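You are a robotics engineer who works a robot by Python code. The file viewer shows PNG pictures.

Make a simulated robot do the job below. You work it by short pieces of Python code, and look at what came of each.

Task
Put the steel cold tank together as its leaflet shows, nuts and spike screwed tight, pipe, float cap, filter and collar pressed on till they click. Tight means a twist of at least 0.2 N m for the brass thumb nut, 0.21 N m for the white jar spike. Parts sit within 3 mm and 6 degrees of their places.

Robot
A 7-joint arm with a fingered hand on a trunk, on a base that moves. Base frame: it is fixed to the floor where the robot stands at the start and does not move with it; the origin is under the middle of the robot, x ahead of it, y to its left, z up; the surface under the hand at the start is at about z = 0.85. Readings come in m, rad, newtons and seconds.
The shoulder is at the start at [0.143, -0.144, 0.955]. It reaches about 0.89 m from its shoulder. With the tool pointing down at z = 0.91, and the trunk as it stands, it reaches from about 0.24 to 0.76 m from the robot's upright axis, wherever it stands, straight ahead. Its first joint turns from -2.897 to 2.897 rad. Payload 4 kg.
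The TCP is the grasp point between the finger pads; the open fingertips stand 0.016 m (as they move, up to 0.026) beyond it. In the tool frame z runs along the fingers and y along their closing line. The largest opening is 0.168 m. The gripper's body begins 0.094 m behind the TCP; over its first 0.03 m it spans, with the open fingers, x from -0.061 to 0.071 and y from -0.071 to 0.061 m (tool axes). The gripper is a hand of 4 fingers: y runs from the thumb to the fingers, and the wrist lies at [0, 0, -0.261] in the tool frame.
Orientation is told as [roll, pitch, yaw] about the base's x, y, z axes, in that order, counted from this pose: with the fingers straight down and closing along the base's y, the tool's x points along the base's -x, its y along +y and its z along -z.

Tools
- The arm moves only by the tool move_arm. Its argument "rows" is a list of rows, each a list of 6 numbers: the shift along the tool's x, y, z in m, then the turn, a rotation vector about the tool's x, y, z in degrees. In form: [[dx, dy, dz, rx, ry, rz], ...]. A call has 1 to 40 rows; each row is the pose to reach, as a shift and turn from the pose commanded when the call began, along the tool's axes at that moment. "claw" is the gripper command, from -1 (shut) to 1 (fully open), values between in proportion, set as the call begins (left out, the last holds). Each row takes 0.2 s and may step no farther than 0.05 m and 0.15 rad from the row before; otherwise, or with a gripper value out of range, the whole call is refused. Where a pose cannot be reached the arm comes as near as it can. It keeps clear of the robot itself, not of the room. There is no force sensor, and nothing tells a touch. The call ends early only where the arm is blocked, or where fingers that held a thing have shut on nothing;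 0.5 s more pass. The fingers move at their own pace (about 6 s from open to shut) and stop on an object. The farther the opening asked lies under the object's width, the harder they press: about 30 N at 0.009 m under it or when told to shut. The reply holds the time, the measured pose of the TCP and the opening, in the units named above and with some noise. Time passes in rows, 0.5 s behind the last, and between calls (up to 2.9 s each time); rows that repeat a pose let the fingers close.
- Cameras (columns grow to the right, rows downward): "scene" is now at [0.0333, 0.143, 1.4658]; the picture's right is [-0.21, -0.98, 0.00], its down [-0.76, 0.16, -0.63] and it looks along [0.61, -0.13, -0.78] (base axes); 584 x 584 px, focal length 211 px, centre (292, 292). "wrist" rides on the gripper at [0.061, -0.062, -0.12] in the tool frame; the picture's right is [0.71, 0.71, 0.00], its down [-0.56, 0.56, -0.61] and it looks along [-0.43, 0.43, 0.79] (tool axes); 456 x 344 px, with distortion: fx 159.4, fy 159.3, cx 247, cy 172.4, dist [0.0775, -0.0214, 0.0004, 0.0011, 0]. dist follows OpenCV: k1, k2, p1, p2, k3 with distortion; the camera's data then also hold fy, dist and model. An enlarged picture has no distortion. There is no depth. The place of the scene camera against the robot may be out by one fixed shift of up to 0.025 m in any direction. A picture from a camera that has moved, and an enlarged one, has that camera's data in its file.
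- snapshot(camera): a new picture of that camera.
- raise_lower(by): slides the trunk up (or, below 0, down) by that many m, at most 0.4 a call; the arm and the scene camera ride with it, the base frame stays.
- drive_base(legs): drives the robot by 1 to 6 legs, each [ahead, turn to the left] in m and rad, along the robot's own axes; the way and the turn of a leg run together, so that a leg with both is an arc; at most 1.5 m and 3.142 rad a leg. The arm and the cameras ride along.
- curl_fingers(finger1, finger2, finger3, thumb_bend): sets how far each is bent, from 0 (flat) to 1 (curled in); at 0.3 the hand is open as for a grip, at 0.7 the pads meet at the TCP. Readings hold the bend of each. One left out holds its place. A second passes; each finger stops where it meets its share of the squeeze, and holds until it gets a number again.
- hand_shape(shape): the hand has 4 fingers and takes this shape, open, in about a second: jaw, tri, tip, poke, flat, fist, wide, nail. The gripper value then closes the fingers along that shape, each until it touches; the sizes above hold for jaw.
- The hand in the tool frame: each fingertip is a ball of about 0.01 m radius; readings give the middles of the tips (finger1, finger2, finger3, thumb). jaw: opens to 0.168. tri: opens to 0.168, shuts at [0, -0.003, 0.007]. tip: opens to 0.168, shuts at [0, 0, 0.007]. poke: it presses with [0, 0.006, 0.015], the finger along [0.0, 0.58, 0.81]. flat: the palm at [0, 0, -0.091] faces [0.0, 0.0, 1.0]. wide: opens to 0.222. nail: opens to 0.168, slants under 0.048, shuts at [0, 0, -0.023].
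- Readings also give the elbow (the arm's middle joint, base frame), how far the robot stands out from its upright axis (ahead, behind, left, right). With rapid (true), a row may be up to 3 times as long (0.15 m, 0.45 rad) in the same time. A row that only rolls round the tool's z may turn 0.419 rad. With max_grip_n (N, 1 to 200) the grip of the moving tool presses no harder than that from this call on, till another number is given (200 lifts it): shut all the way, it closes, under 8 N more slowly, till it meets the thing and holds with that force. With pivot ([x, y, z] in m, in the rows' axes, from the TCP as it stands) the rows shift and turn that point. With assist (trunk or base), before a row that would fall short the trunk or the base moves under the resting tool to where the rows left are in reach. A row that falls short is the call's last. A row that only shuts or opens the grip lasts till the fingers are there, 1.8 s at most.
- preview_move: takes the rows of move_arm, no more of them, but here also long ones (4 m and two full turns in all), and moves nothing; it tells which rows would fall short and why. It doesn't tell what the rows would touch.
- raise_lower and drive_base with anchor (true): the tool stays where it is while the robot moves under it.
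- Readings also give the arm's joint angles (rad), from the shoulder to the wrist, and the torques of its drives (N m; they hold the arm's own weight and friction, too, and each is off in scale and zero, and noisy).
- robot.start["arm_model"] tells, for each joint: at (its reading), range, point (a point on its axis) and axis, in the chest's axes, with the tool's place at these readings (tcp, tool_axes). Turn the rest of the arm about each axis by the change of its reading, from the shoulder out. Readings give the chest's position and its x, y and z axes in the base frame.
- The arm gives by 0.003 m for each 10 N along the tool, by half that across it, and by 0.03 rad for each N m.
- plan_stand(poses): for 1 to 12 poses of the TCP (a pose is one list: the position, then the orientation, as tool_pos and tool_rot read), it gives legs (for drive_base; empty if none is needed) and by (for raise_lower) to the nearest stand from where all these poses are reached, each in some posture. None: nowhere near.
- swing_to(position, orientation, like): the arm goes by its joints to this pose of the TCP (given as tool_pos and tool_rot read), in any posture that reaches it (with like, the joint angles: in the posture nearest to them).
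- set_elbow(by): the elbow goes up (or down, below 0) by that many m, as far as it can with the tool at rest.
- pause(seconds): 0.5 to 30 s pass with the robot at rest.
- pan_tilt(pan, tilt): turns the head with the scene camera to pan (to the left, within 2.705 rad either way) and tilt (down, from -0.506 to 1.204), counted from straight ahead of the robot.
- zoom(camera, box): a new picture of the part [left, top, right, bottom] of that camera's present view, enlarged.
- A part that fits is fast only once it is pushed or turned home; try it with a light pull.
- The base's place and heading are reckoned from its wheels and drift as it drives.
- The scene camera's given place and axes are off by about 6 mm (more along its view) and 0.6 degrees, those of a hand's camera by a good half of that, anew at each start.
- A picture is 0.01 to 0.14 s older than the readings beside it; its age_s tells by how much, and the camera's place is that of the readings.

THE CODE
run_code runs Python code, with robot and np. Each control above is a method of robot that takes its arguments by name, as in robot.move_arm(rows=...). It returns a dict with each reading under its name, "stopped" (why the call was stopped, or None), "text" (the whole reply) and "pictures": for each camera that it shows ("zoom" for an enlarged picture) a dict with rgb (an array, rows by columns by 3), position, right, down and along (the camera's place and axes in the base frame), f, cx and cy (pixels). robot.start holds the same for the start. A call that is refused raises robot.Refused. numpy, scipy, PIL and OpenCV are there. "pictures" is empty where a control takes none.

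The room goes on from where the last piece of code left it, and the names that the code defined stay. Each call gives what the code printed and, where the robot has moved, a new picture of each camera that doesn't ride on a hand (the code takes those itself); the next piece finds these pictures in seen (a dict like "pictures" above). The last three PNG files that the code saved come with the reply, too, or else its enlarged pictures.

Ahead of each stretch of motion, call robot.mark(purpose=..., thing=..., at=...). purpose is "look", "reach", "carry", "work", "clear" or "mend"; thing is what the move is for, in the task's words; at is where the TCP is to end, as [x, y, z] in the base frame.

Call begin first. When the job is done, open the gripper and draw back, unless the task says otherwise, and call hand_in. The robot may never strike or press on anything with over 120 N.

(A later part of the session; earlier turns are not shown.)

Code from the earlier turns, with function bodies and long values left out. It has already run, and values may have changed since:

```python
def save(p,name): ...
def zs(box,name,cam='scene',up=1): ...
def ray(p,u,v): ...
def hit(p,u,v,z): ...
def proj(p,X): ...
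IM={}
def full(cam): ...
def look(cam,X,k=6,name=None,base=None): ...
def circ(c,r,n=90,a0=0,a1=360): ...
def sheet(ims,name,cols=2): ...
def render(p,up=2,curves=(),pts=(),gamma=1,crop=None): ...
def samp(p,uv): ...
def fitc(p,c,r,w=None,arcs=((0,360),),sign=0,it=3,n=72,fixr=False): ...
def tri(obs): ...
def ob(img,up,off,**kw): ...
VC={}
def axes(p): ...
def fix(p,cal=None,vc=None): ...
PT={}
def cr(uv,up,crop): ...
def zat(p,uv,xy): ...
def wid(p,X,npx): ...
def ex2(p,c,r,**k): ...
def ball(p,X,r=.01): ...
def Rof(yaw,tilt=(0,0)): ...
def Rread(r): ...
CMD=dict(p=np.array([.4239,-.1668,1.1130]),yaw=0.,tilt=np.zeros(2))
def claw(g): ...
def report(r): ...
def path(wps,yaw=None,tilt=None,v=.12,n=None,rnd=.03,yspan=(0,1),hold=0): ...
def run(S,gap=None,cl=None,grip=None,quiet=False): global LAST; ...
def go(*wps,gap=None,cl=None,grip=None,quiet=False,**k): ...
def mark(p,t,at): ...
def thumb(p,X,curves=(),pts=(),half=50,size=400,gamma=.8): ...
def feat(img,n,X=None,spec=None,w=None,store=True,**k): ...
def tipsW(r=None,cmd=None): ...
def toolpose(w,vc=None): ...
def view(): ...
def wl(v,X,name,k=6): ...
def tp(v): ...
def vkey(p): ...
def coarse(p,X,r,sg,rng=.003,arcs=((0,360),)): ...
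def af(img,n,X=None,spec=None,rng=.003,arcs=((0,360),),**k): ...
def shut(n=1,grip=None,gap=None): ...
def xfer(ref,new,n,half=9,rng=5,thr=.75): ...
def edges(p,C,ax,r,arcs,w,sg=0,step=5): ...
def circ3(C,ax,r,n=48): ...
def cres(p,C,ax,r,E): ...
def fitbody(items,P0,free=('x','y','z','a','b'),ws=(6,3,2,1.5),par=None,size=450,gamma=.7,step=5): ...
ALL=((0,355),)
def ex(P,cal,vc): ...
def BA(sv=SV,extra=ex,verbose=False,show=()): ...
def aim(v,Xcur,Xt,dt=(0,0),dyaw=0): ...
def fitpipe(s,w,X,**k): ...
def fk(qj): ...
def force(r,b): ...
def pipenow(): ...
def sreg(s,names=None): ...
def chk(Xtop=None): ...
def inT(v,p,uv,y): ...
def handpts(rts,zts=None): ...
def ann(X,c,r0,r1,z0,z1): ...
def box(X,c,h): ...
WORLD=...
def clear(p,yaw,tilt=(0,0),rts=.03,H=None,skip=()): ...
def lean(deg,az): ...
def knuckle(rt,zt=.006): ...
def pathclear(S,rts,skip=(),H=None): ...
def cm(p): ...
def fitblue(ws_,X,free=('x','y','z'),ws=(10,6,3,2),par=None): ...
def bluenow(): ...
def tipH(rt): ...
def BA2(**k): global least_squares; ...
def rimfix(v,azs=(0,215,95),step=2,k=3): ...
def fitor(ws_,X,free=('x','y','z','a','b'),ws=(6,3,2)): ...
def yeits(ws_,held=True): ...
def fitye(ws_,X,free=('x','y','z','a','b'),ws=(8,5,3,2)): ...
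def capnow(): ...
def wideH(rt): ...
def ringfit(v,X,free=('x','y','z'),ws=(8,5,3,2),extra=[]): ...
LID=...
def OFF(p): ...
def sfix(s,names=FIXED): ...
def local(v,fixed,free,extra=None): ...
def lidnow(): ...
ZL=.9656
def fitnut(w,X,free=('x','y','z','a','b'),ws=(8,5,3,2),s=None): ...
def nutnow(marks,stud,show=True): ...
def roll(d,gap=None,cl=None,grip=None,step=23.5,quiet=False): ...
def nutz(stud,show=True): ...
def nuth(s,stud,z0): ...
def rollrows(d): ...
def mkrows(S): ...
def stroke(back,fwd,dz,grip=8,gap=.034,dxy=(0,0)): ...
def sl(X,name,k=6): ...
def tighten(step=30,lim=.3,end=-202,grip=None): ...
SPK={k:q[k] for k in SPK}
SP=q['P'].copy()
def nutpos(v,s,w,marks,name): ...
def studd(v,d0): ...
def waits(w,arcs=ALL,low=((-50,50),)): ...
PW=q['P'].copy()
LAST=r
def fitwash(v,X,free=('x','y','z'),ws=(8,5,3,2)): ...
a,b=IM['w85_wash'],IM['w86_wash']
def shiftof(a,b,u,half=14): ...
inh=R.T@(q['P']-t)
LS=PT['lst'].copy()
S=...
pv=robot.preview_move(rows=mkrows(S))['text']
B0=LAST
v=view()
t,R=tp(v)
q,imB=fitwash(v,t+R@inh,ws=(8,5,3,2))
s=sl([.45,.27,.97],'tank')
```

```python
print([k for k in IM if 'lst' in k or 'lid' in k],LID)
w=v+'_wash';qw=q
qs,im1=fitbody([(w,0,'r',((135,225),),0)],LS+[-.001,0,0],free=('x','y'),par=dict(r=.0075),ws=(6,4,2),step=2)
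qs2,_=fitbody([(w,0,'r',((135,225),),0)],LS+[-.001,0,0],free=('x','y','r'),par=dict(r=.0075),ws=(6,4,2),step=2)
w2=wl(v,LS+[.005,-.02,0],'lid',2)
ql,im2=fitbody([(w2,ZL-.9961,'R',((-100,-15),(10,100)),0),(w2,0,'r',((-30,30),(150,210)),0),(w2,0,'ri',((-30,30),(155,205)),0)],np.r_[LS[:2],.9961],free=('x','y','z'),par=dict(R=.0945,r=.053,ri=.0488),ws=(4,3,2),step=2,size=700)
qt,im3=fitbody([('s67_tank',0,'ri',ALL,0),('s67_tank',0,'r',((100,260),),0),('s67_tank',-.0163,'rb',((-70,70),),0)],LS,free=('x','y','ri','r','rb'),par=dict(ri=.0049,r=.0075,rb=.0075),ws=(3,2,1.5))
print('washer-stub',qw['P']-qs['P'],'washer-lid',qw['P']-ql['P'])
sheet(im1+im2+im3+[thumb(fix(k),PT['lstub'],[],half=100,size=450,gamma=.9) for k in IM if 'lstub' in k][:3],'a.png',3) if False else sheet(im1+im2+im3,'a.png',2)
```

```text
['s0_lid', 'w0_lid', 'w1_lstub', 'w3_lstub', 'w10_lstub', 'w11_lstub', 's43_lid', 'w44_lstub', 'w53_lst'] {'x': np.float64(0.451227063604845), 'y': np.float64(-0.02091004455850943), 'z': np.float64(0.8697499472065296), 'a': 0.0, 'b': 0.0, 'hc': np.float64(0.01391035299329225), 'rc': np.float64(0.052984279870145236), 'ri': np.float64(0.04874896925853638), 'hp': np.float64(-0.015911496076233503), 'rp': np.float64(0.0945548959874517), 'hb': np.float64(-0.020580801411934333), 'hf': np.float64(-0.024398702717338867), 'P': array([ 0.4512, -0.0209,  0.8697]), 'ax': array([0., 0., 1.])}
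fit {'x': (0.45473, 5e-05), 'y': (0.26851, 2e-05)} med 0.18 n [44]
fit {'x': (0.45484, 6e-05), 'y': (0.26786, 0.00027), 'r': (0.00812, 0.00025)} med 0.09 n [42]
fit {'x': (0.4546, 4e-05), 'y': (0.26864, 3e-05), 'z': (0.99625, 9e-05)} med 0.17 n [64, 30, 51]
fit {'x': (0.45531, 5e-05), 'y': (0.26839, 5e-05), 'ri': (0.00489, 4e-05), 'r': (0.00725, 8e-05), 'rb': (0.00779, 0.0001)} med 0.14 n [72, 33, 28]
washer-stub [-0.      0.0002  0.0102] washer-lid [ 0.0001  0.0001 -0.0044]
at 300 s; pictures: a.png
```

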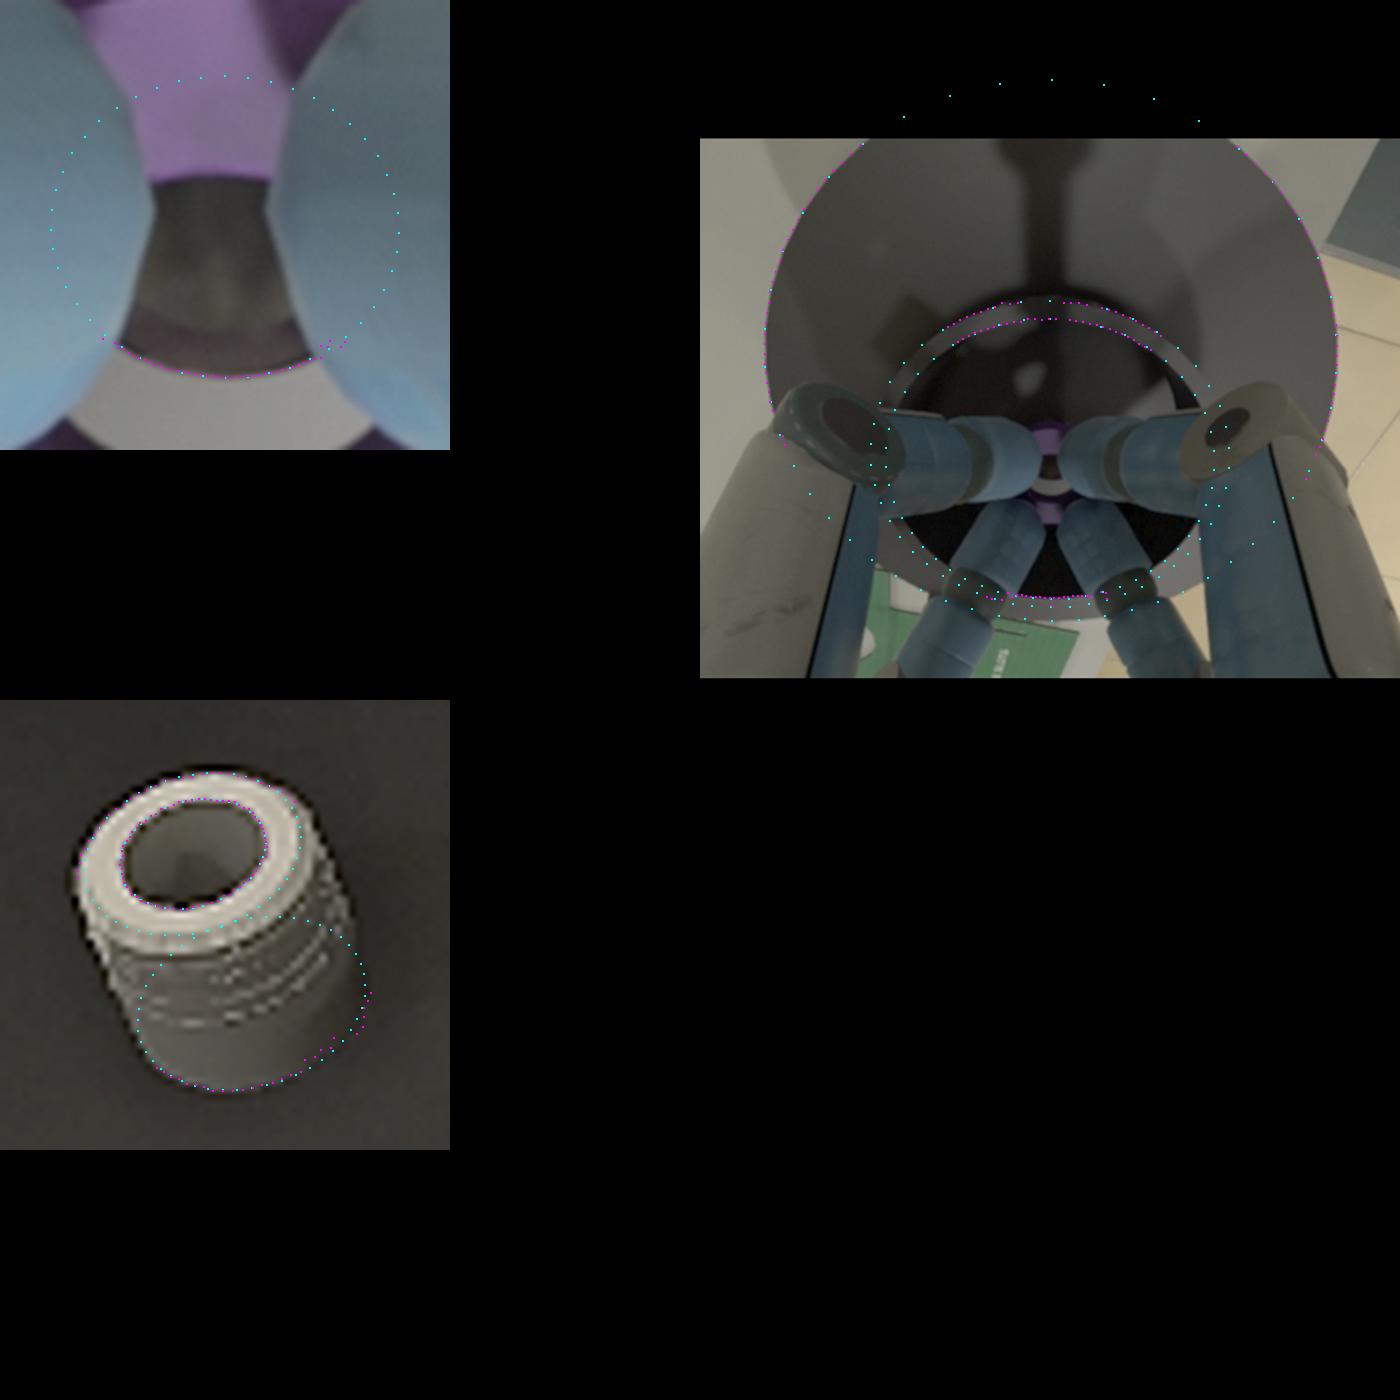

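```python
def lidfit(v,X=None):
    w2=wl(v,np.r_[LS[:2],.985]+(fix(v)['position']-np.r_[LS[:2],0])*[.25,.25,0],'lid',2)
    return fitbody([(w2,ZL-.9961,'R',((-100,100),),0),(w2,0,'r',((-30,30),),0),(w2,0,'ri',((-30,30),(160,200)),0)],np.r_[LS[:2],.9961] if X is None else X,free=('x','y','z'),par=dict(R=.0945,r=.053,ri=.0488),ws=(4,3,2),step=2,size=600)
print([(z,clear(np.r_[LS[:2],z],61,rts=.017),clear(np.r_[LS[:2],z],61,rts=.025)) for z in (.994,.992,.990,.988)])
mark('carry','purple washer',np.r_[LS[:2],.991])
go(CMD['p']+[0,0,-.0165],n=7);force(LAST,B0)
v=view();t,R=tp(v);q,imB=fitwash(v,t+R@inh,ws=(8,5,3,2));ql,im2=lidfit(v);print('washer - rim',q['P']-ql['P']);s=sl([.45,.27,.97],'tank');sfix(s,['lab1','lab2'])
sheet(imB+im2+[thumb(fix(s),LS,[circ(LS,.0049,16)],half=70,size=560,gamma=.7)],'a.png',2)
```

```text
[(0.994, (-0.0005, 'lid', 'd3'), (0.0029, 'lid', 'd1')), (0.992, (-0.0014, 'lid', 'd3'), (0.0019, 'lid', 'd1')), (0.99, (-0.002, 'lid', 'd3'), (0.0008, 'lid', 'd1')), (0.988, (-0.0021, 'lid', 'd3'), (-0.0005, 'lid', 'd1'))]
stopped: None | t 301.8 pos [0.4539, 0.2702, 0.9906] rot [0.0, -0.002, 1.062] err mm [-2.   1.3 -1.4] gap 0.0234
  tips [[0.0175, 0.0007, 0.0049], [-0.0002, 0.0165, 0.0051], [-0.0168, 0.0005, 0.0052], [-0.0006, -0.0165, 0.0042]] bend [0.67, 0.67, 0.67, 0.65]
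  q [0.325, -1.262, 0.302, 1.48, 0.002, 1.358, -1.695] tau [1.13, -0.42, -14.28, -5.51, -0.17, 0.03, 0.09] chest [0.0004, 0.0002, 1.0369]
  force by the hand N [ 0.2 -0.1 -0.2] twist 0.0
w88 tool [0.4542 0.2703 0.992 ] minus cmd mm [-1.76  1.49  0.03] rot mrad [ 1.8 -1.1 -4.4]
fit {'x': (0.45452, 4e-05), 'y': (0.27238, 0.00011), 'z': (0.97271, 0.00019)} med 0.84 n [92, 49, 17]
in hand [-0.0019  0.0007  0.0193]
fit {'x': (0.45536, 4e-05), 'y': (0.26994, 3e-05), 'z': (0.99736, 7e-05)} med 0.21 n [63, 26, 51]
washer - rim [-0.0008  0.0024 -0.0247]
xfer lab1 [1.83 3.3 ] 0.94
xfer lab2 [1.14 3.25] 0.97
at 302 s; pictures: scene, a.png
```

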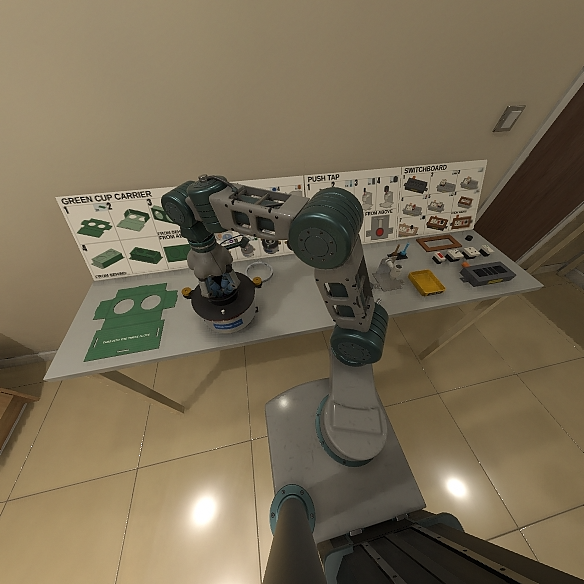

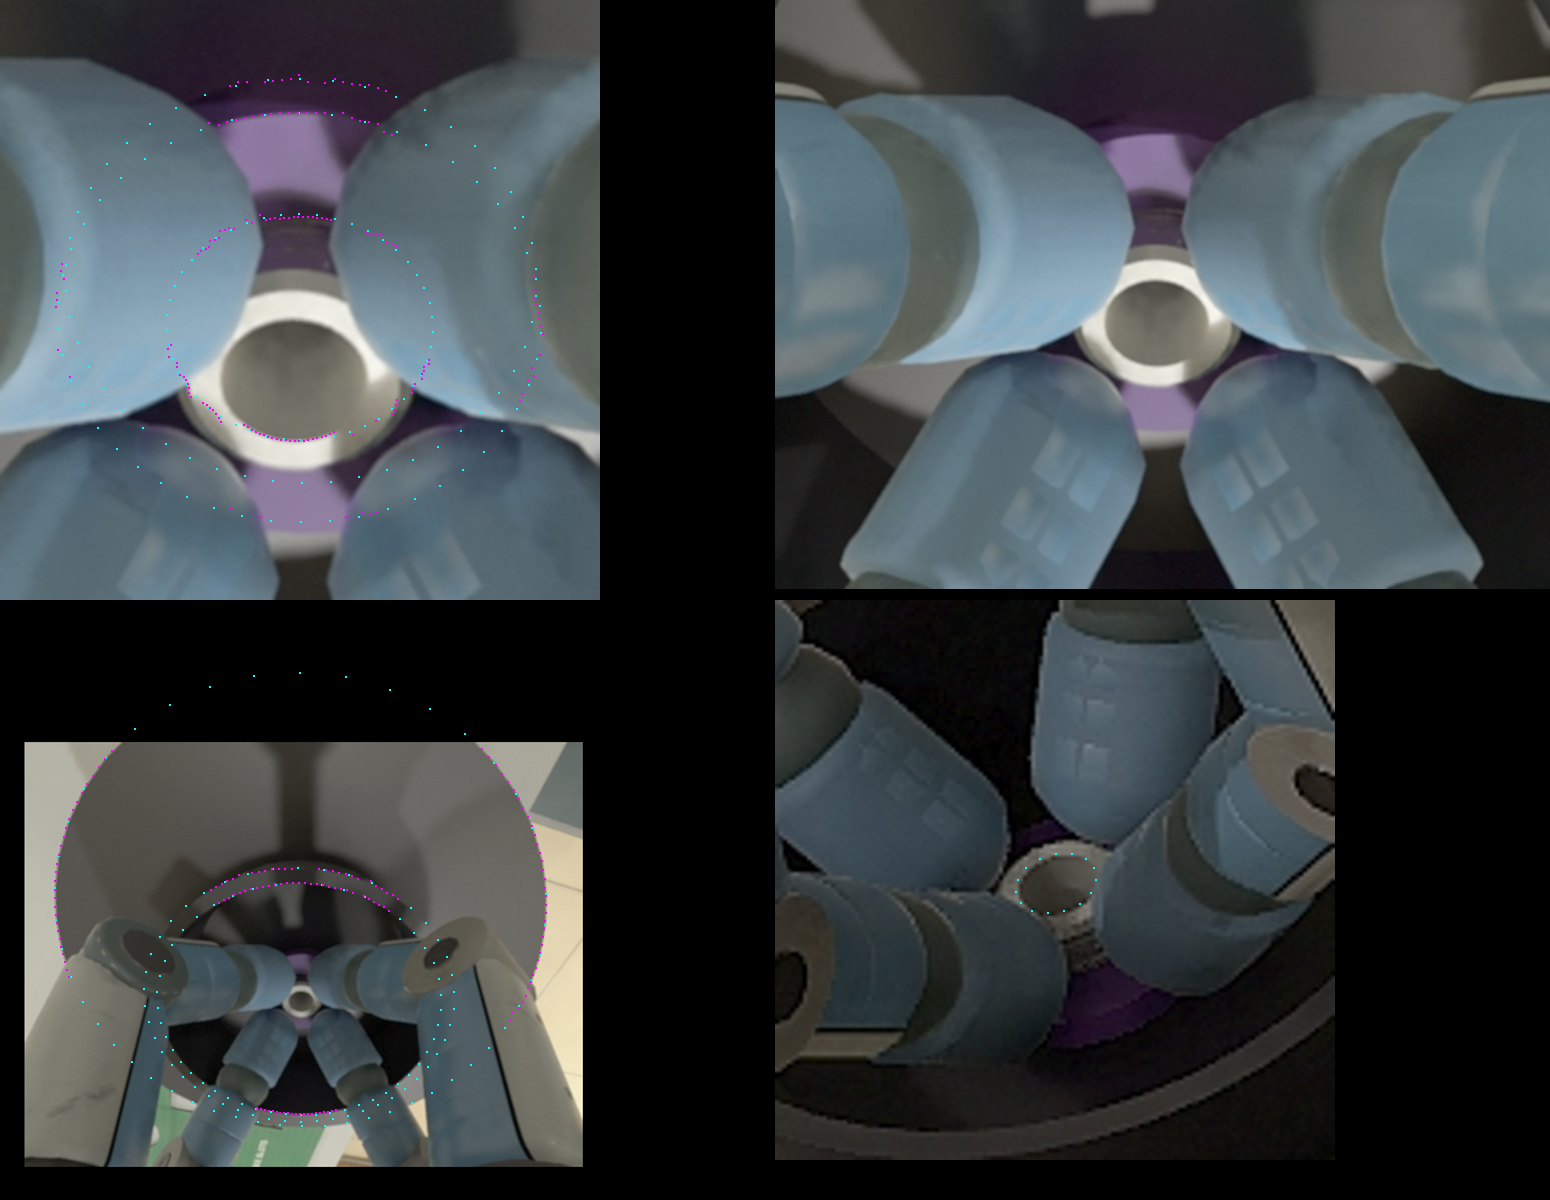

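```python
mark('clear','purple washer',np.r_[LS[:2],1.04])
run(np.r_[CMD['p'],CMD['yaw'],CMD['tilt']][None],gap=.032,grip=30)
assert min(np.hypot(*t_[:2]) for t_ in LAST['fingertips'])>.0225
v=view();w=wl(v,LS-[0,0,.005],'wash');s=sl([.45,.27,.97],'tank');sfix(s,['lab1','lab2'])
cv=[circ(np.r_[LS[:2],ZL+.0048],.017,30)]
sheet([render(fix(w),1.7,cv,gamma=.6),thumb(fix(s),LS,cv,half=70,size=560,gamma=.6)],'b.png',2)
S=path([np.r_[CMD['p'][:2],1.05],[.62,-.04,1.03],cm(np.r_[SP[:2],.97]),cm(np.r_[SP[:2],.925])],yaw=66,v=.15,yspan=(.15,.9),rnd=.035);print(len(S),pathclear(S,.025),[clear(s_[:3],s_[3],rts=.025)[0] for s_ in S])
pv=robot.preview_move(rows=mkrows(S))['text'];print(pv);assert pv.startswith('every')
mark('reach','white jar spike',np.r_[SP[:2],.887])
run(S);B0=LAST
v=view();t,R=tp(v);w=wl(v,SP+[0,0,.01],'spike');s=sl([.45,.27,.97],'tank');sfix(s,['lab1','lab2'])
sheet([render(fix(w),1.7,[circ(SP,.016,30),circ(SP+[0,0,.0342],.003,12)]),thumb(fix(s),LS,cv,half=70,size=560,gamma=.6)],'a.png',2)
```

```text
stopped: None | t 302.6 pos [0.4539, 0.2702, 0.9907] rot [0.0, -0.002, 1.062] err mm [-2.   1.3 -1.3] gap 0.0312
  tips [[0.0249, 0.0006, 0.007], [0.0005, 0.0254, 0.0069], [-0.0251, -0.0001, 0.0066], [0.0003, -0.0257, 0.0073]] bend [0.63, 0.63, 0.63, 0.63]
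  q [0.325, -1.262, 0.302, 1.48, 0.002, 1.358, -1.695] tau [0.73, -0.23, -14.49, -5.71, -0.14, 0.08, 0.07] chest [0.0004, 0.0002, 1.0369]
xfer lab1 [1.83 3.31] 0.95
xfer lab2 [1.14 3.25] 0.97
18 ((0.0036, 'lid', 'd1'), 0) [0.0082, 0.0176, 0.0308, 0.035, 0.0333, 0.0395, 0.0458, 0.0596, 0.0903, 0.1245, 0.1492, 0.1234, 0.0968, 0.0743, 0.0561, 0.0378, 0.0227, 0.0141]
every row is in reach
fingertips at the last pose, as now bent (base frame): [[0.647, -0.137, 0.919], [0.634, -0.104, 0.919], [0.667, -0.091, 0.918], [0.68, -0.125, 0.919]]
stopped: None | t 306.7 pos [0.6573, -0.1142, 0.9257] rot [0.0, 0.003, 1.148] err mm [-1.6  0.6 -0.3] gap 0.0311
  tips [[0.0249, 0.0006, 0.007], [0.0003, 0.0256, 0.0069], [-0.0258, -0.0001, 0.0071], [0.0003, -0.0257, 0.0073]] bend [0.63, 0.62, 0.62, 0.63]
  q [1.089, -1.103, 1.002, 0.562, -0.372, 1.58, -2.334] tau [1.3, -0.43, -22.09, -5.7, -0.22, -0.01, 0.09] chest [0.0009, 0.0001, 1.0366]
w90 tool [ 0.657  -0.114   0.9245] minus cmd mm [-1.98  0.81 -1.5 ] rot mrad [-3.   1.5 -2.5]
xfer lab1 [1.43 2.43] 0.98
xfer lab2 [0.82 2.38] 0.98
at 307 s; pictures: scene, b.png, a.png
```

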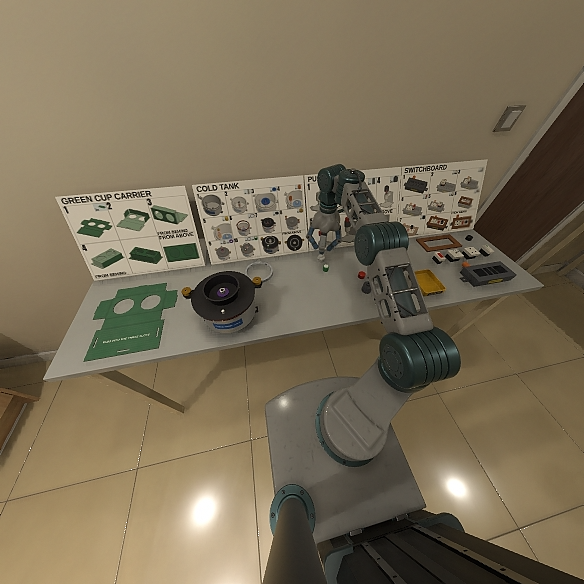

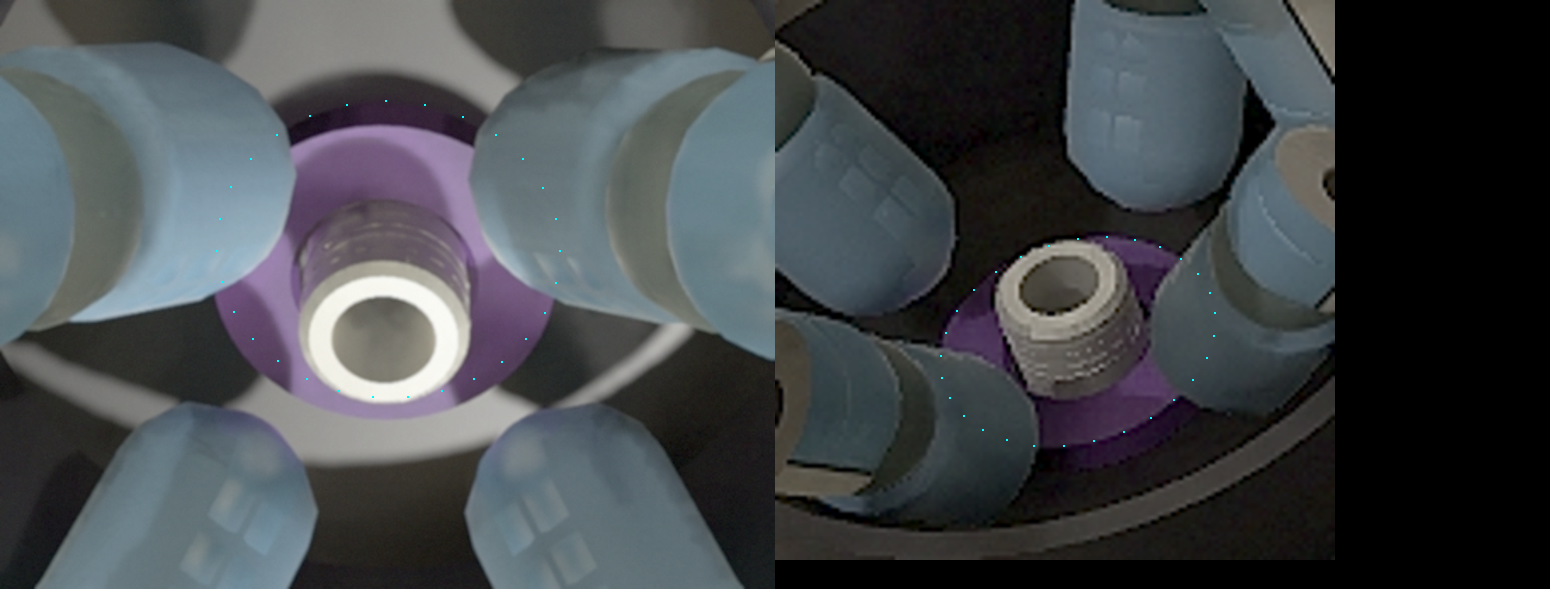

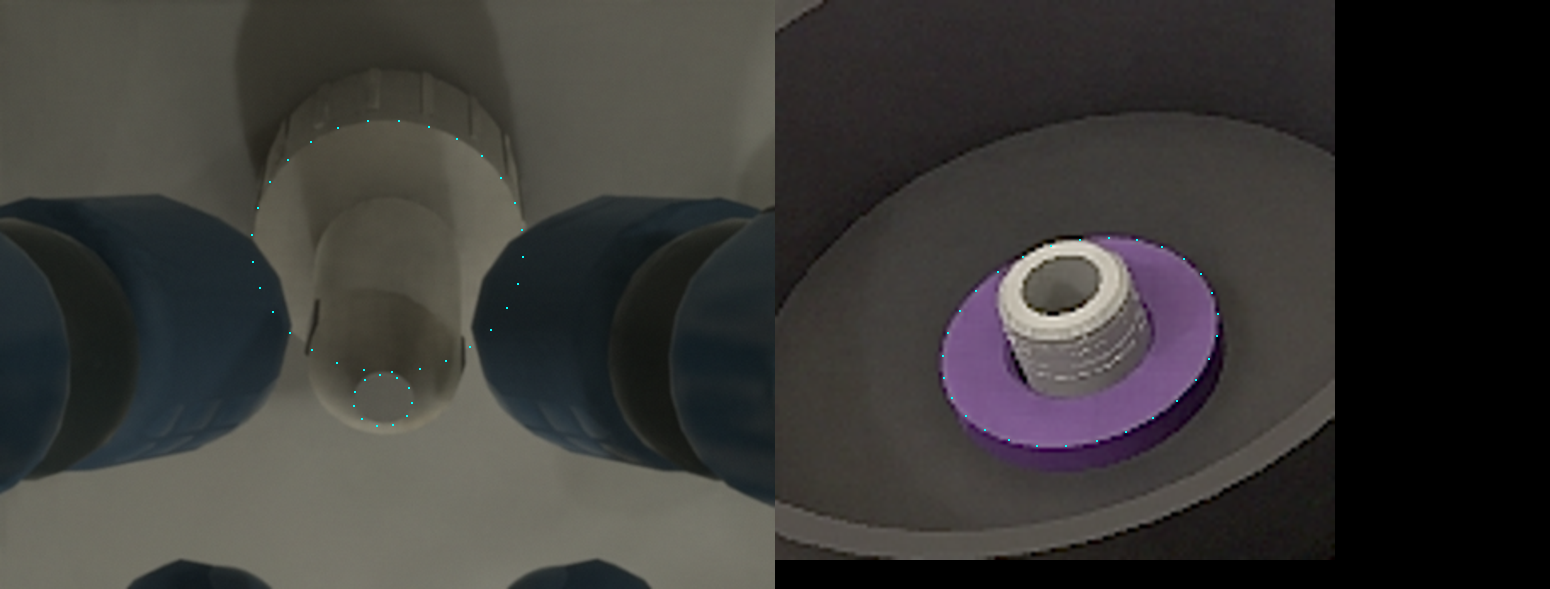

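```python
def spits(w,wide=True,s=None):
    a=60 if wide else 16
    return [(w,0,'r',((-a,a),),0),(w,'t','rt',ALL,0),(w,'h','r',((-a+4,a-4),),0)]
q,im=fitbody(spits(w),SP,free=('x','y','z'),par=SPK,ws=(4,3,2),step=3);print(q['P']-t)
c=aim(v,t,np.r_[q['P'][:2],0]);c[:2]=(2*c[:2]+cm(SP)[:2])/3;c[2]=.8882;print(c)
S=path([c],v=.045);print(pathclear(S,.025));pv=robot.preview_move(rows=mkrows(S))['text'];print(pv);assert pv.startswith('every')
mark('reach','white jar spike',np.r_[SP[:2],.887])
run(S)
v=view();t,R=tp(v);w=wl(v,SP+[0,0,.012],'spike');q,im=fitbody(spits(w,False),SP,free=('x','y','z'),par=SPK,ws=(12,8,4,3,2),step=3);print(q['P']-t)
e=(q['P']-t)[:2]
if np.linalg.norm(e)<.0013:shut(grip=12)
v=view();t,R=tp(v);w=wl(v,SP+[0,0,.012],'spike');q,im2=fitbody(spits(w,False),np.r_[t[:2],SP[2]],free=('x','y','z'),par=SPK,ws=(12,8,4,3,2),step=3);inh=R.T@(q['P']-t);print(inh)
sheet(im+im2+[render(IM[w],1.7,gamma=.8)],'a.png',3) if False else sheet(im+im2+[render(IM[w],1.4,gamma=.8)],'a.png',3)
```

```text
fit {'x': (0.65833, 2e-05), 'y': (-0.11447, 5e-05), 'z': (0.86392, 0.0001)} med 0.14 n [41, 110, 36]
[ 0.0014 -0.0005 -0.0606]
[ 0.6599 -0.1151  0.8882]
((0.0047, 'spike', 'd1'), 4)
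every row is in reach
fingertips at the last pose, as now bent (base frame): [[0.648, -0.137, 0.881], [0.634, -0.104, 0.881], [0.669, -0.091, 0.881], [0.681, -0.125, 0.881]]
stopped: None | t 308.1 pos [0.6585, -0.1145, 0.8884] rot [0.0, 0.003, 1.148] err mm [-1.4  0.6  0.2] gap 0.0311
  tips [[0.0249, 0.0006, 0.007], [0.0003, 0.0256, 0.0069], [-0.0258, -0.0001, 0.0071], [0.0003, -0.0257, 0.0073]] bend [0.63, 0.62, 0.62, 0.63]
  q [1.173, -1.19, 1.152, 0.412, -0.412, 1.58, -2.288] tau [1.46, -0.25, -22.49, -5.85, -0.24, 0.0, 0.05] chest [0.001, 0.0001, 1.0366]
w91 tool [ 0.6568 -0.1148  0.887 ] minus cmd mm [-3.08  0.29 -1.24] rot mrad [-1.3  2.1 -3.6]
fit {'x': (0.65783, 3e-05), 'y': (-0.11449, 7e-05), 'z': (0.86377, 0.00011)} med 0.14 n [10, 108, 9]
[ 0.0011  0.0003 -0.0232]
stopped: None | t 309.6 pos [0.6585, -0.1148, 0.8883] rot [0.0, 0.003, 1.148] err mm [-1.4  0.3  0.1] gap 0.0124
  tips [[0.0157, 0.0003, 0.006], [0.0001, 0.0156, 0.0055], [-0.0155, -0.0003, 0.0052], [-0.0001, -0.0144, 0.0058]] bend [0.68, 0.67, 0.67, 0.67]
  q [1.173, -1.19, 1.152, 0.414, -0.412, 1.578, -2.29] tau [0.94, -0.39, -22.81, -5.74, -0.19, 0.06, 0.08] chest [0.001, -0.0, 1.0366]
w92 tool [ 0.6568 -0.1151  0.8869] minus cmd mm [-3.1   0.01 -1.32] rot mrad [-1.1  2.2 -3.4]
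fit {'x': (0.65682, 3e-05), 'y': (-0.11432, 8e-05), 'z': (0.86518, 0.00011)} med 0.09 n [11, 113, 6]
[-0.0008  0.0002  0.0217]
at 310 s; pictures: scene, a.png
```

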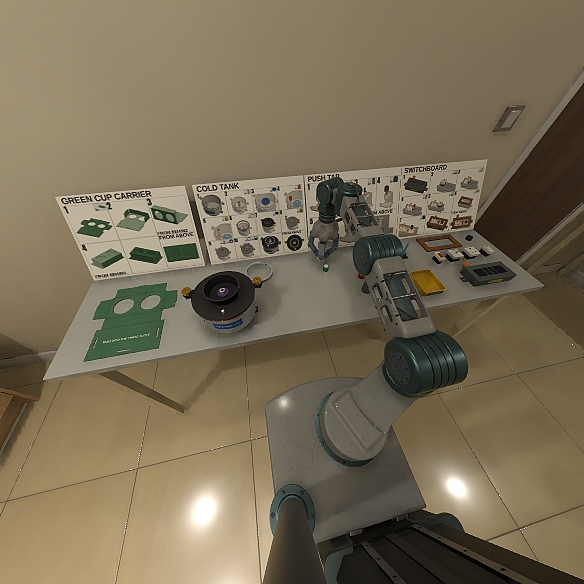

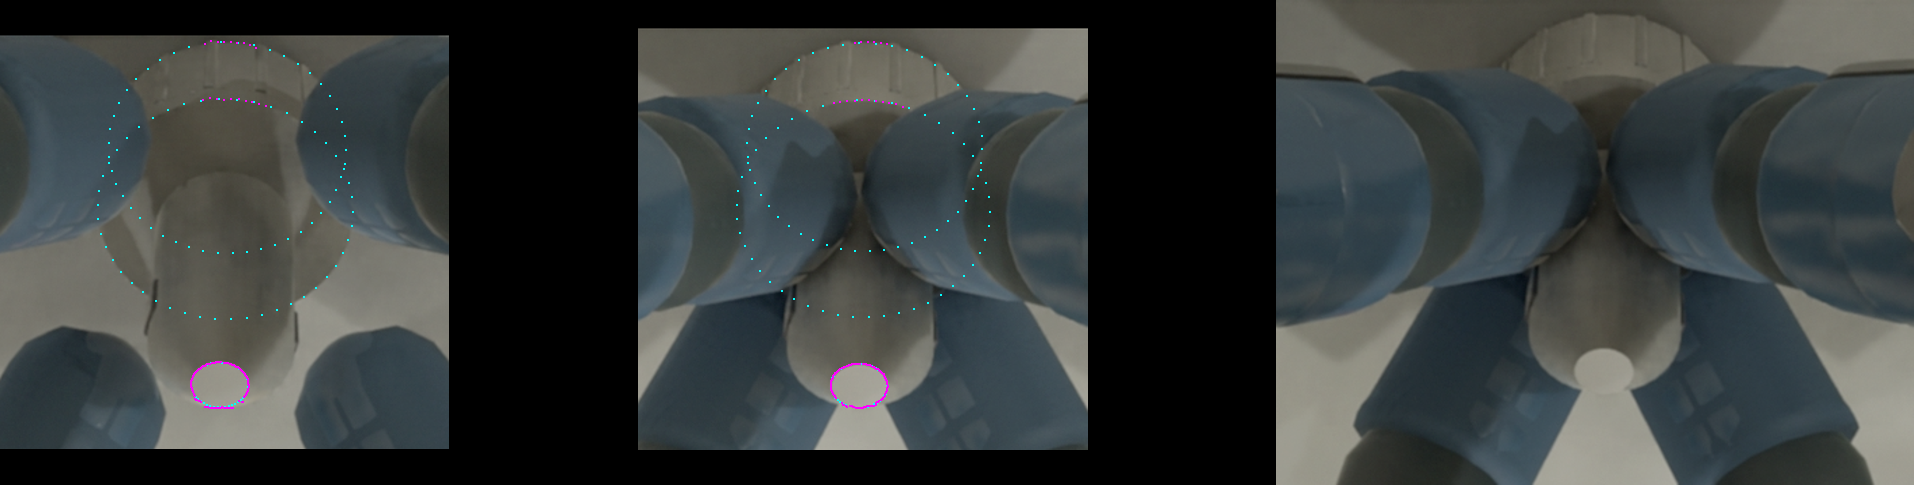

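```python
WORLD.pop('spike')
S=path([np.r_[CMD['p'][:2],.95],[.57,.04,1.07],cm(np.r_[LS[:2],1.07]),cm(np.r_[LS[:2],1.031])],yaw=126,v=.14,yspan=(.3,.95),rnd=.035);print(len(S),pathclear(S,.015))
print(min(min(WORLD[n](circ(s[:3]-[0,0,.04],.0165,24)).min() for n in WORLD) for s in S[:-2]))
pv=robot.preview_move(rows=mkrows(S))['text'];print(pv);assert pv.startswith('every')
mark('carry','white jar spike',np.r_[LS[:2],1.014])
run(S);B0=LAST;print(LAST["joints allow a turn about the tool's z of"])
v=view();t,R=tp(v);w=wl(v,t-[0,0,.014],'spike');q,im=fitbody(spits(w,False),t+R@inh,free=('x','y','z'),par=SPK,ws=(12,8,4,3,2),step=3);print(R.T@(q['P']-t))
ql,im2=lidfit(v);print('spike - rim',q['P']-ql['P']);s=sl([.45,.27,.99],'tank');sfix(s,['lab1','lab2'])
X=q['P']-ql['P']+np.r_[LS[:2],.9961]
sheet([render(fix(w),1.7,gamma=.8)]+im2+[thumb(fix(s),X,[circ(LS,.0049,16),circ(X,.016,30),circ(X-[0,0,.0161],.016,30),circ(X+[0,0,.0342],.003,12)],half=80,size=720,gamma=.7)]+im,'a.png',2)
```

```text
20 ((0.0285, 'green', 'd1'), 0)
0.034640472481003215
every row is in reach
fingertips at the last pose, as now bent (base frame): [[0.463, 0.258, 1.025], [0.442, 0.26, 1.025], [0.446, 0.282, 1.025], [0.466, 0.278, 1.025]]
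stopped: None | t 314.1 pos [0.4548, 0.2696, 1.0313] rot [0.001, -0.002, 2.199] err mm [-1.1  0.7 -0.7] gap 0.0123
  tips [[0.0157, 0.0003, 0.006], [0.0001, 0.0156, 0.0055], [-0.0155, -0.0003, 0.0052], [-0.0001, -0.0144, 0.0058]] bend [0.68, 0.67, 0.67, 0.67]
  q [0.469, -1.326, 0.45, 1.122, -0.546, 1.567, -2.367] tau [0.84, 0.12, -16.89, -5.44, -0.22, 0.01, 0.05] chest [0.001, 0.0004, 1.0365]
[6.283, -1.396]
w93 tool [0.4542 0.2684 1.0308] minus cmd mm [-1.67 -0.42 -1.17] rot mrad [-0.7  2.8  1.6]
fit {'x': (0.45386, 0.00011), 'y': (0.26882, 2e-05), 'z': (1.00954, 0.00014)} med 0.19 n [11, 111, 7]
[-0.0005  0.      0.0213]
fit {'x': (0.45424, 3e-05), 'y': (0.26784, 5e-05), 'z': (0.99636, 0.00012)} med 0.15 n [69, 31, 38]
spike - rim [-0.0004  0.001   0.0132]
xfer lab1 [1.78 1.57] 0.98
xfer lab2 [1.65 1.64] 0.97
at 314 s; pictures: scene, a.png
```

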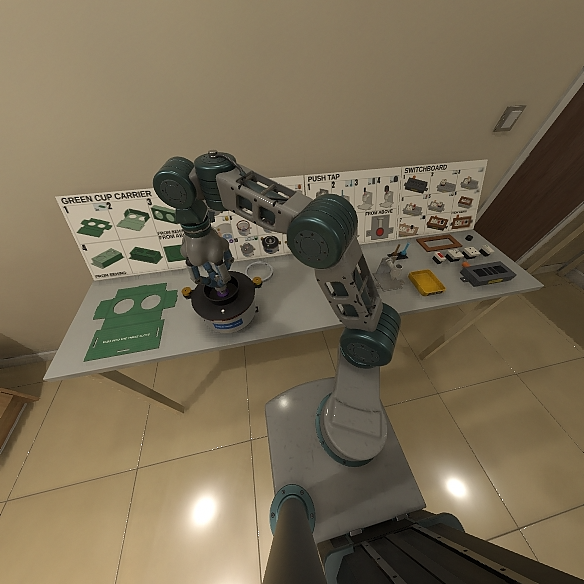

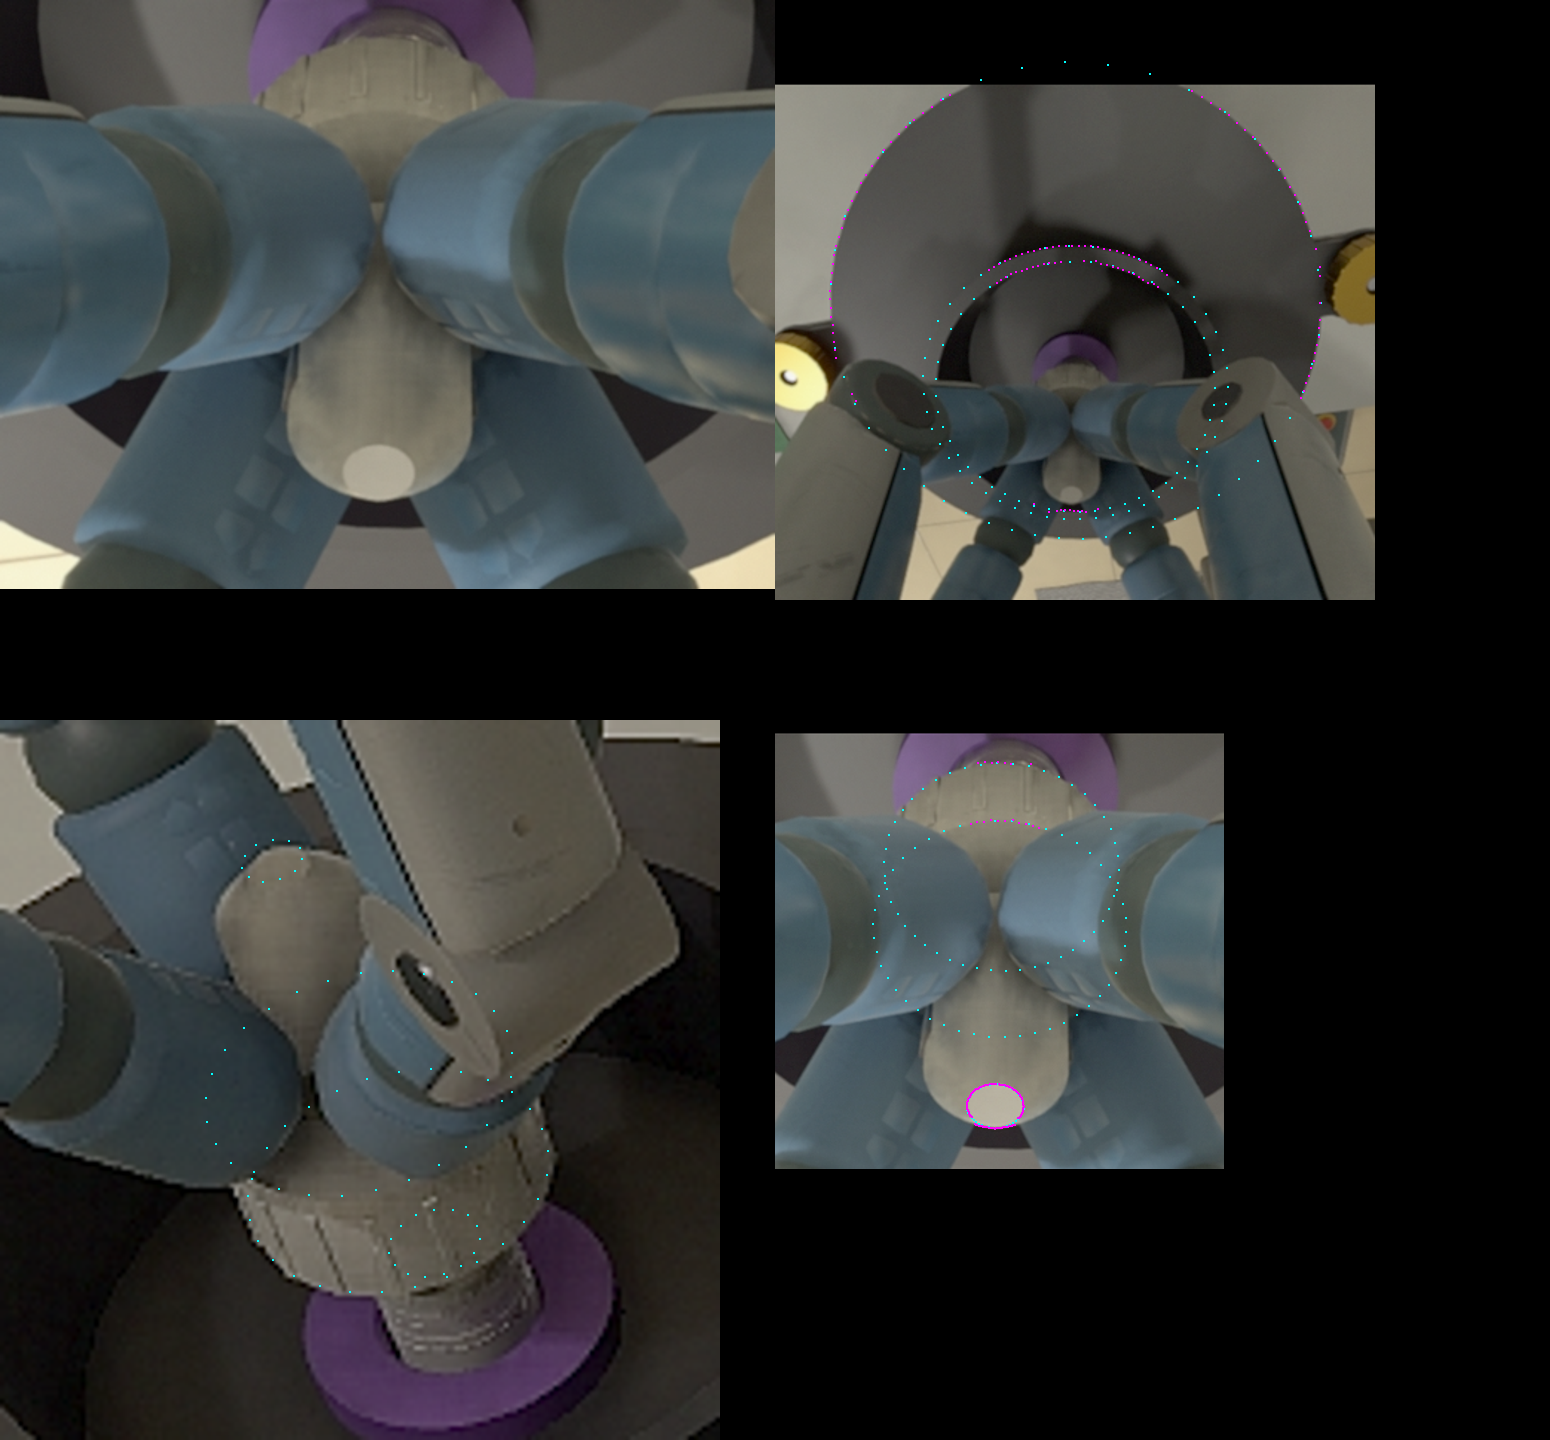

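```python
RIM=np.r_[LS[:2],.9961]
def reglid(v,s):
    ql,im=lidfit(v);k=vkey(IM[v]);VC[k]=VC.get(k,np.zeros(6))+np.r_[RIM-ql['P'],0,0,0]
    qs,im2=fitbody([(s,0,'r',((-75,75),),0),(s,0,'ri',((-75,75),),0)],RIM,free=('x','y'),par=dict(r=.053,ri=.0488),ws=(3,2,1.5),step=2,size=500);k=vkey(IM[s]);VC[k]=VC.get(k,np.zeros(6))+np.r_[RIM-qs['P'],0,0,0]
    return im+im2
q0,_=fitbody([('s67_tank',0,'r',((-75,75),),0),('s67_tank',0,'ri',((-75,75),),0)],RIM,free=('x','y'),par=dict(r=.053,ri=.0488),ws=(3,2,1.5),step=2);print('rim - stub in s67',q0['P']-qt['P'])
def spikenow(v,s,w,free=('x','y','z','a','b'),low=True):
    global inh
    im=reglid(v,s);t,R=tp(v)
    its=[(w,0,'r',((-22,22),),0),(w,'t','rt',((-140,140),),0),(s,'t','rt',((120,240),),0),(s,0,'r',((-50,-10),),0)]+([(w,'h','r',((-60,60),),0),(s,'h','r',((-75,75),),0)] if low else [])
    q,im2=fitbody(its,t+R@inh,free=free,par=SPK,ws=(6,4,3,2),step=3,size=600);ft=q['P']+q['ax']*SPK['h']
    print('in hand',R.T@(q['P']-t),'foot - stub mm',np.round((ft-LS)*1e3,2),'above washer',round((ft[2]-ZL-.0048)*1e3,2));sheet(im2+im,'a.png',2);return q,ft
q,ft=spikenow(v,s,w)
```

```text
fit {'x': (0.45496, 4e-05), 'y': (0.26835, 5e-05)} med 0.17 n [76, 76]
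rim - stub in s67 [-0.0003 -0.      0.0144]
fit {'x': (0.45423, 3e-05), 'y': (0.26784, 5e-05), 'z': (0.99635, 0.00011)} med 0.15 n [68, 31, 39]
fit {'x': (0.45467, 4e-05), 'y': (0.26826, 5e-05)} med 0.17 n [74, 76]
w93 tool [0.4555 0.2693 1.0306] minus cmd mm [-0.38  0.5  -1.42] rot mrad [-0.7  2.8  1.6]
fit {'x': (0.45516, 3e-05), 'y': (0.26985, 4e-05), 'z': (1.00922, 4e-05), 'a': (-0.0014, 0.00084), 'b': (-0.00301, 0.00113)} med 0.23 n [15, 85, 41, 11, 36, 50]
in hand [-0.0006 -0.0001  0.0214] foot - stub mm [-0.33  1.14 11.43] above washer 22.7
at 314 s; pictures: a.png
```

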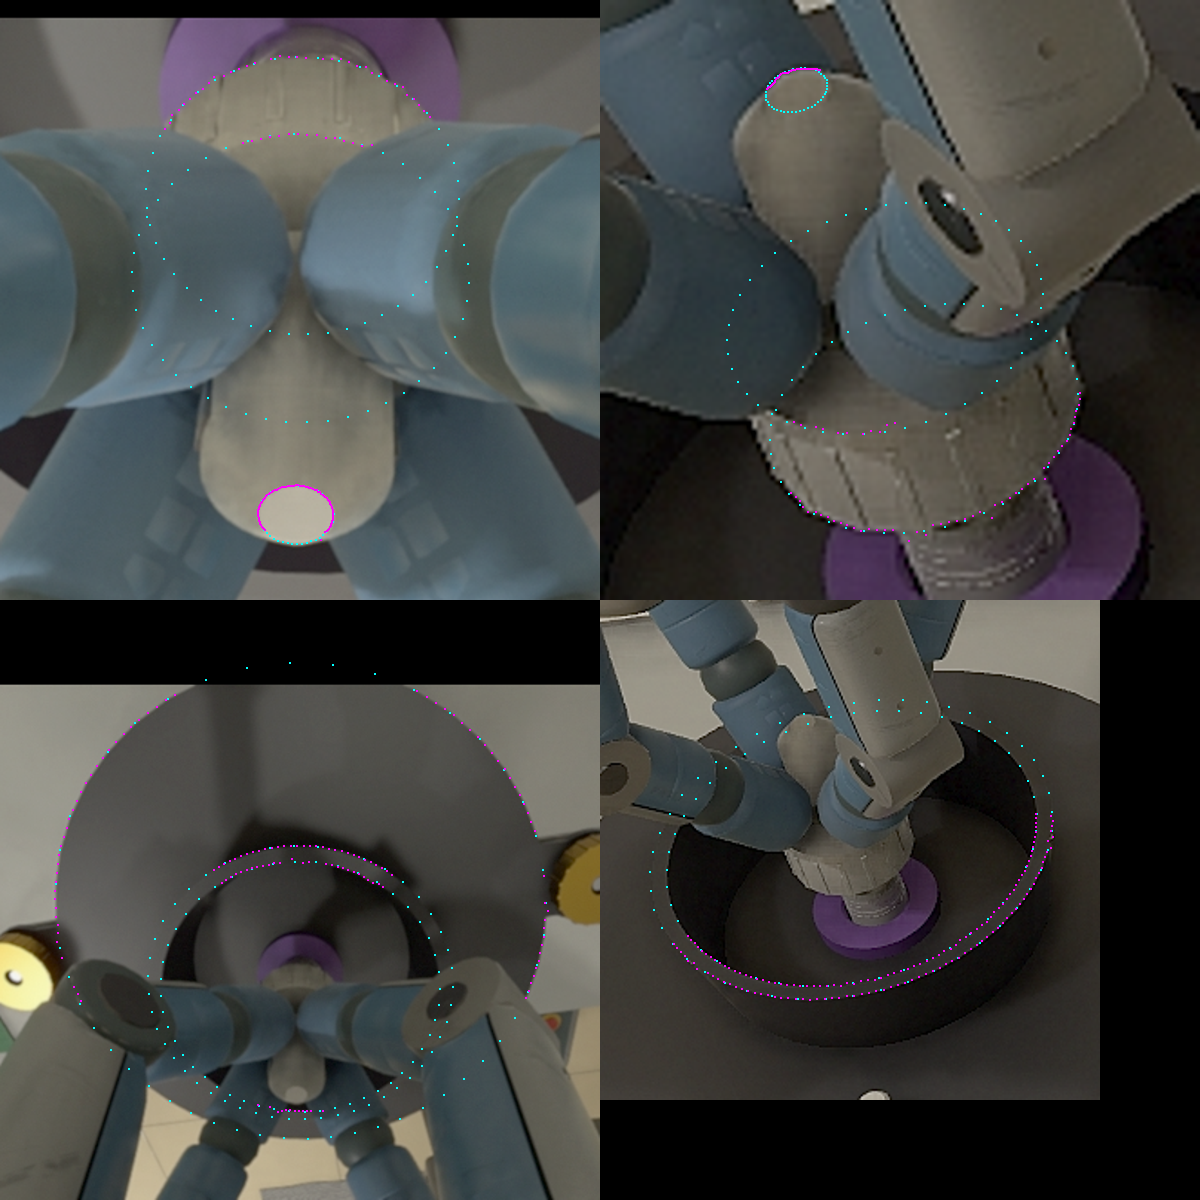

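```python
inh=np.array([-.0006,-.0001,.0214])
def spike(**k):
    v=view();t,R=toolpose(v);w=wl(v,t-[0,0,.014],'spike');s=sl([.45,.27,.99],'tank');sfix(s,['lab1','lab2']);return spikenow(v,s,w,**k)
mark('carry','white jar spike',np.r_[LS[:2],1.014])
c=CMD['p']+[.0003,-.0012,0]
go(c-[0,0,.006],c-[0,0,.0135],n=6,rnd=.002);force(LAST,B0)
q,ft=spike()
```

```text
stopped: None | t 315.6 pos [0.4558, 0.2697, 1.0187] rot [0.001, -0.002, 2.198] err mm [-0.4  2.   0.2] gap 0.0125
  tips [[0.0157, 0.0003, 0.006], [0.0001, 0.0156, 0.0055], [-0.0155, -0.0003, 0.0052], [-0.0001, -0.0144, 0.0058]] bend [0.68, 0.67, 0.68, 0.67]
  q [0.576, -1.435, 0.536, 1.038, -0.579, 1.567, -2.332] tau [1.07, -0.5, -17.33, -5.67, -0.24, 0.0, 0.09] chest [0.0009, 0.0001, 1.0365]
  force by the hand N [-0.8  0.1  1.1] twist 0.04
xfer lab1 [1.19 2.27] 0.98
xfer lab2 [0.62 2.22] 0.99
fit {'x': (0.45516, 3e-05), 'y': (0.26884, 5e-05), 'z': (0.99709, 0.00011)} med 0.18 n [62, 24, 48]
fit {'x': (0.45488, 4e-05), 'y': (0.26843, 5e-05)} med 0.2 n [76, 76]
w94 tool [0.4553 0.2676 1.0176] minus cmd mm [-0.94 -0.01 -0.91] rot mrad [-0.2  3.3 -1.1]
fit {'x': (0.45482, 3e-05), 'y': (0.26829, 3e-05), 'z': (0.99635, 4e-05), 'a': (0.00484, 0.00071), 'b': (-0.01324, 0.00088)} med 0.2 n [14, 85, 41, 14, 35, 51]
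in hand [-0.0007 -0.0001  0.0212] foot - stub mm [-0.77 -0.25 -1.44] above washer 9.83
at 316 s; pictures: scene, a.png
```

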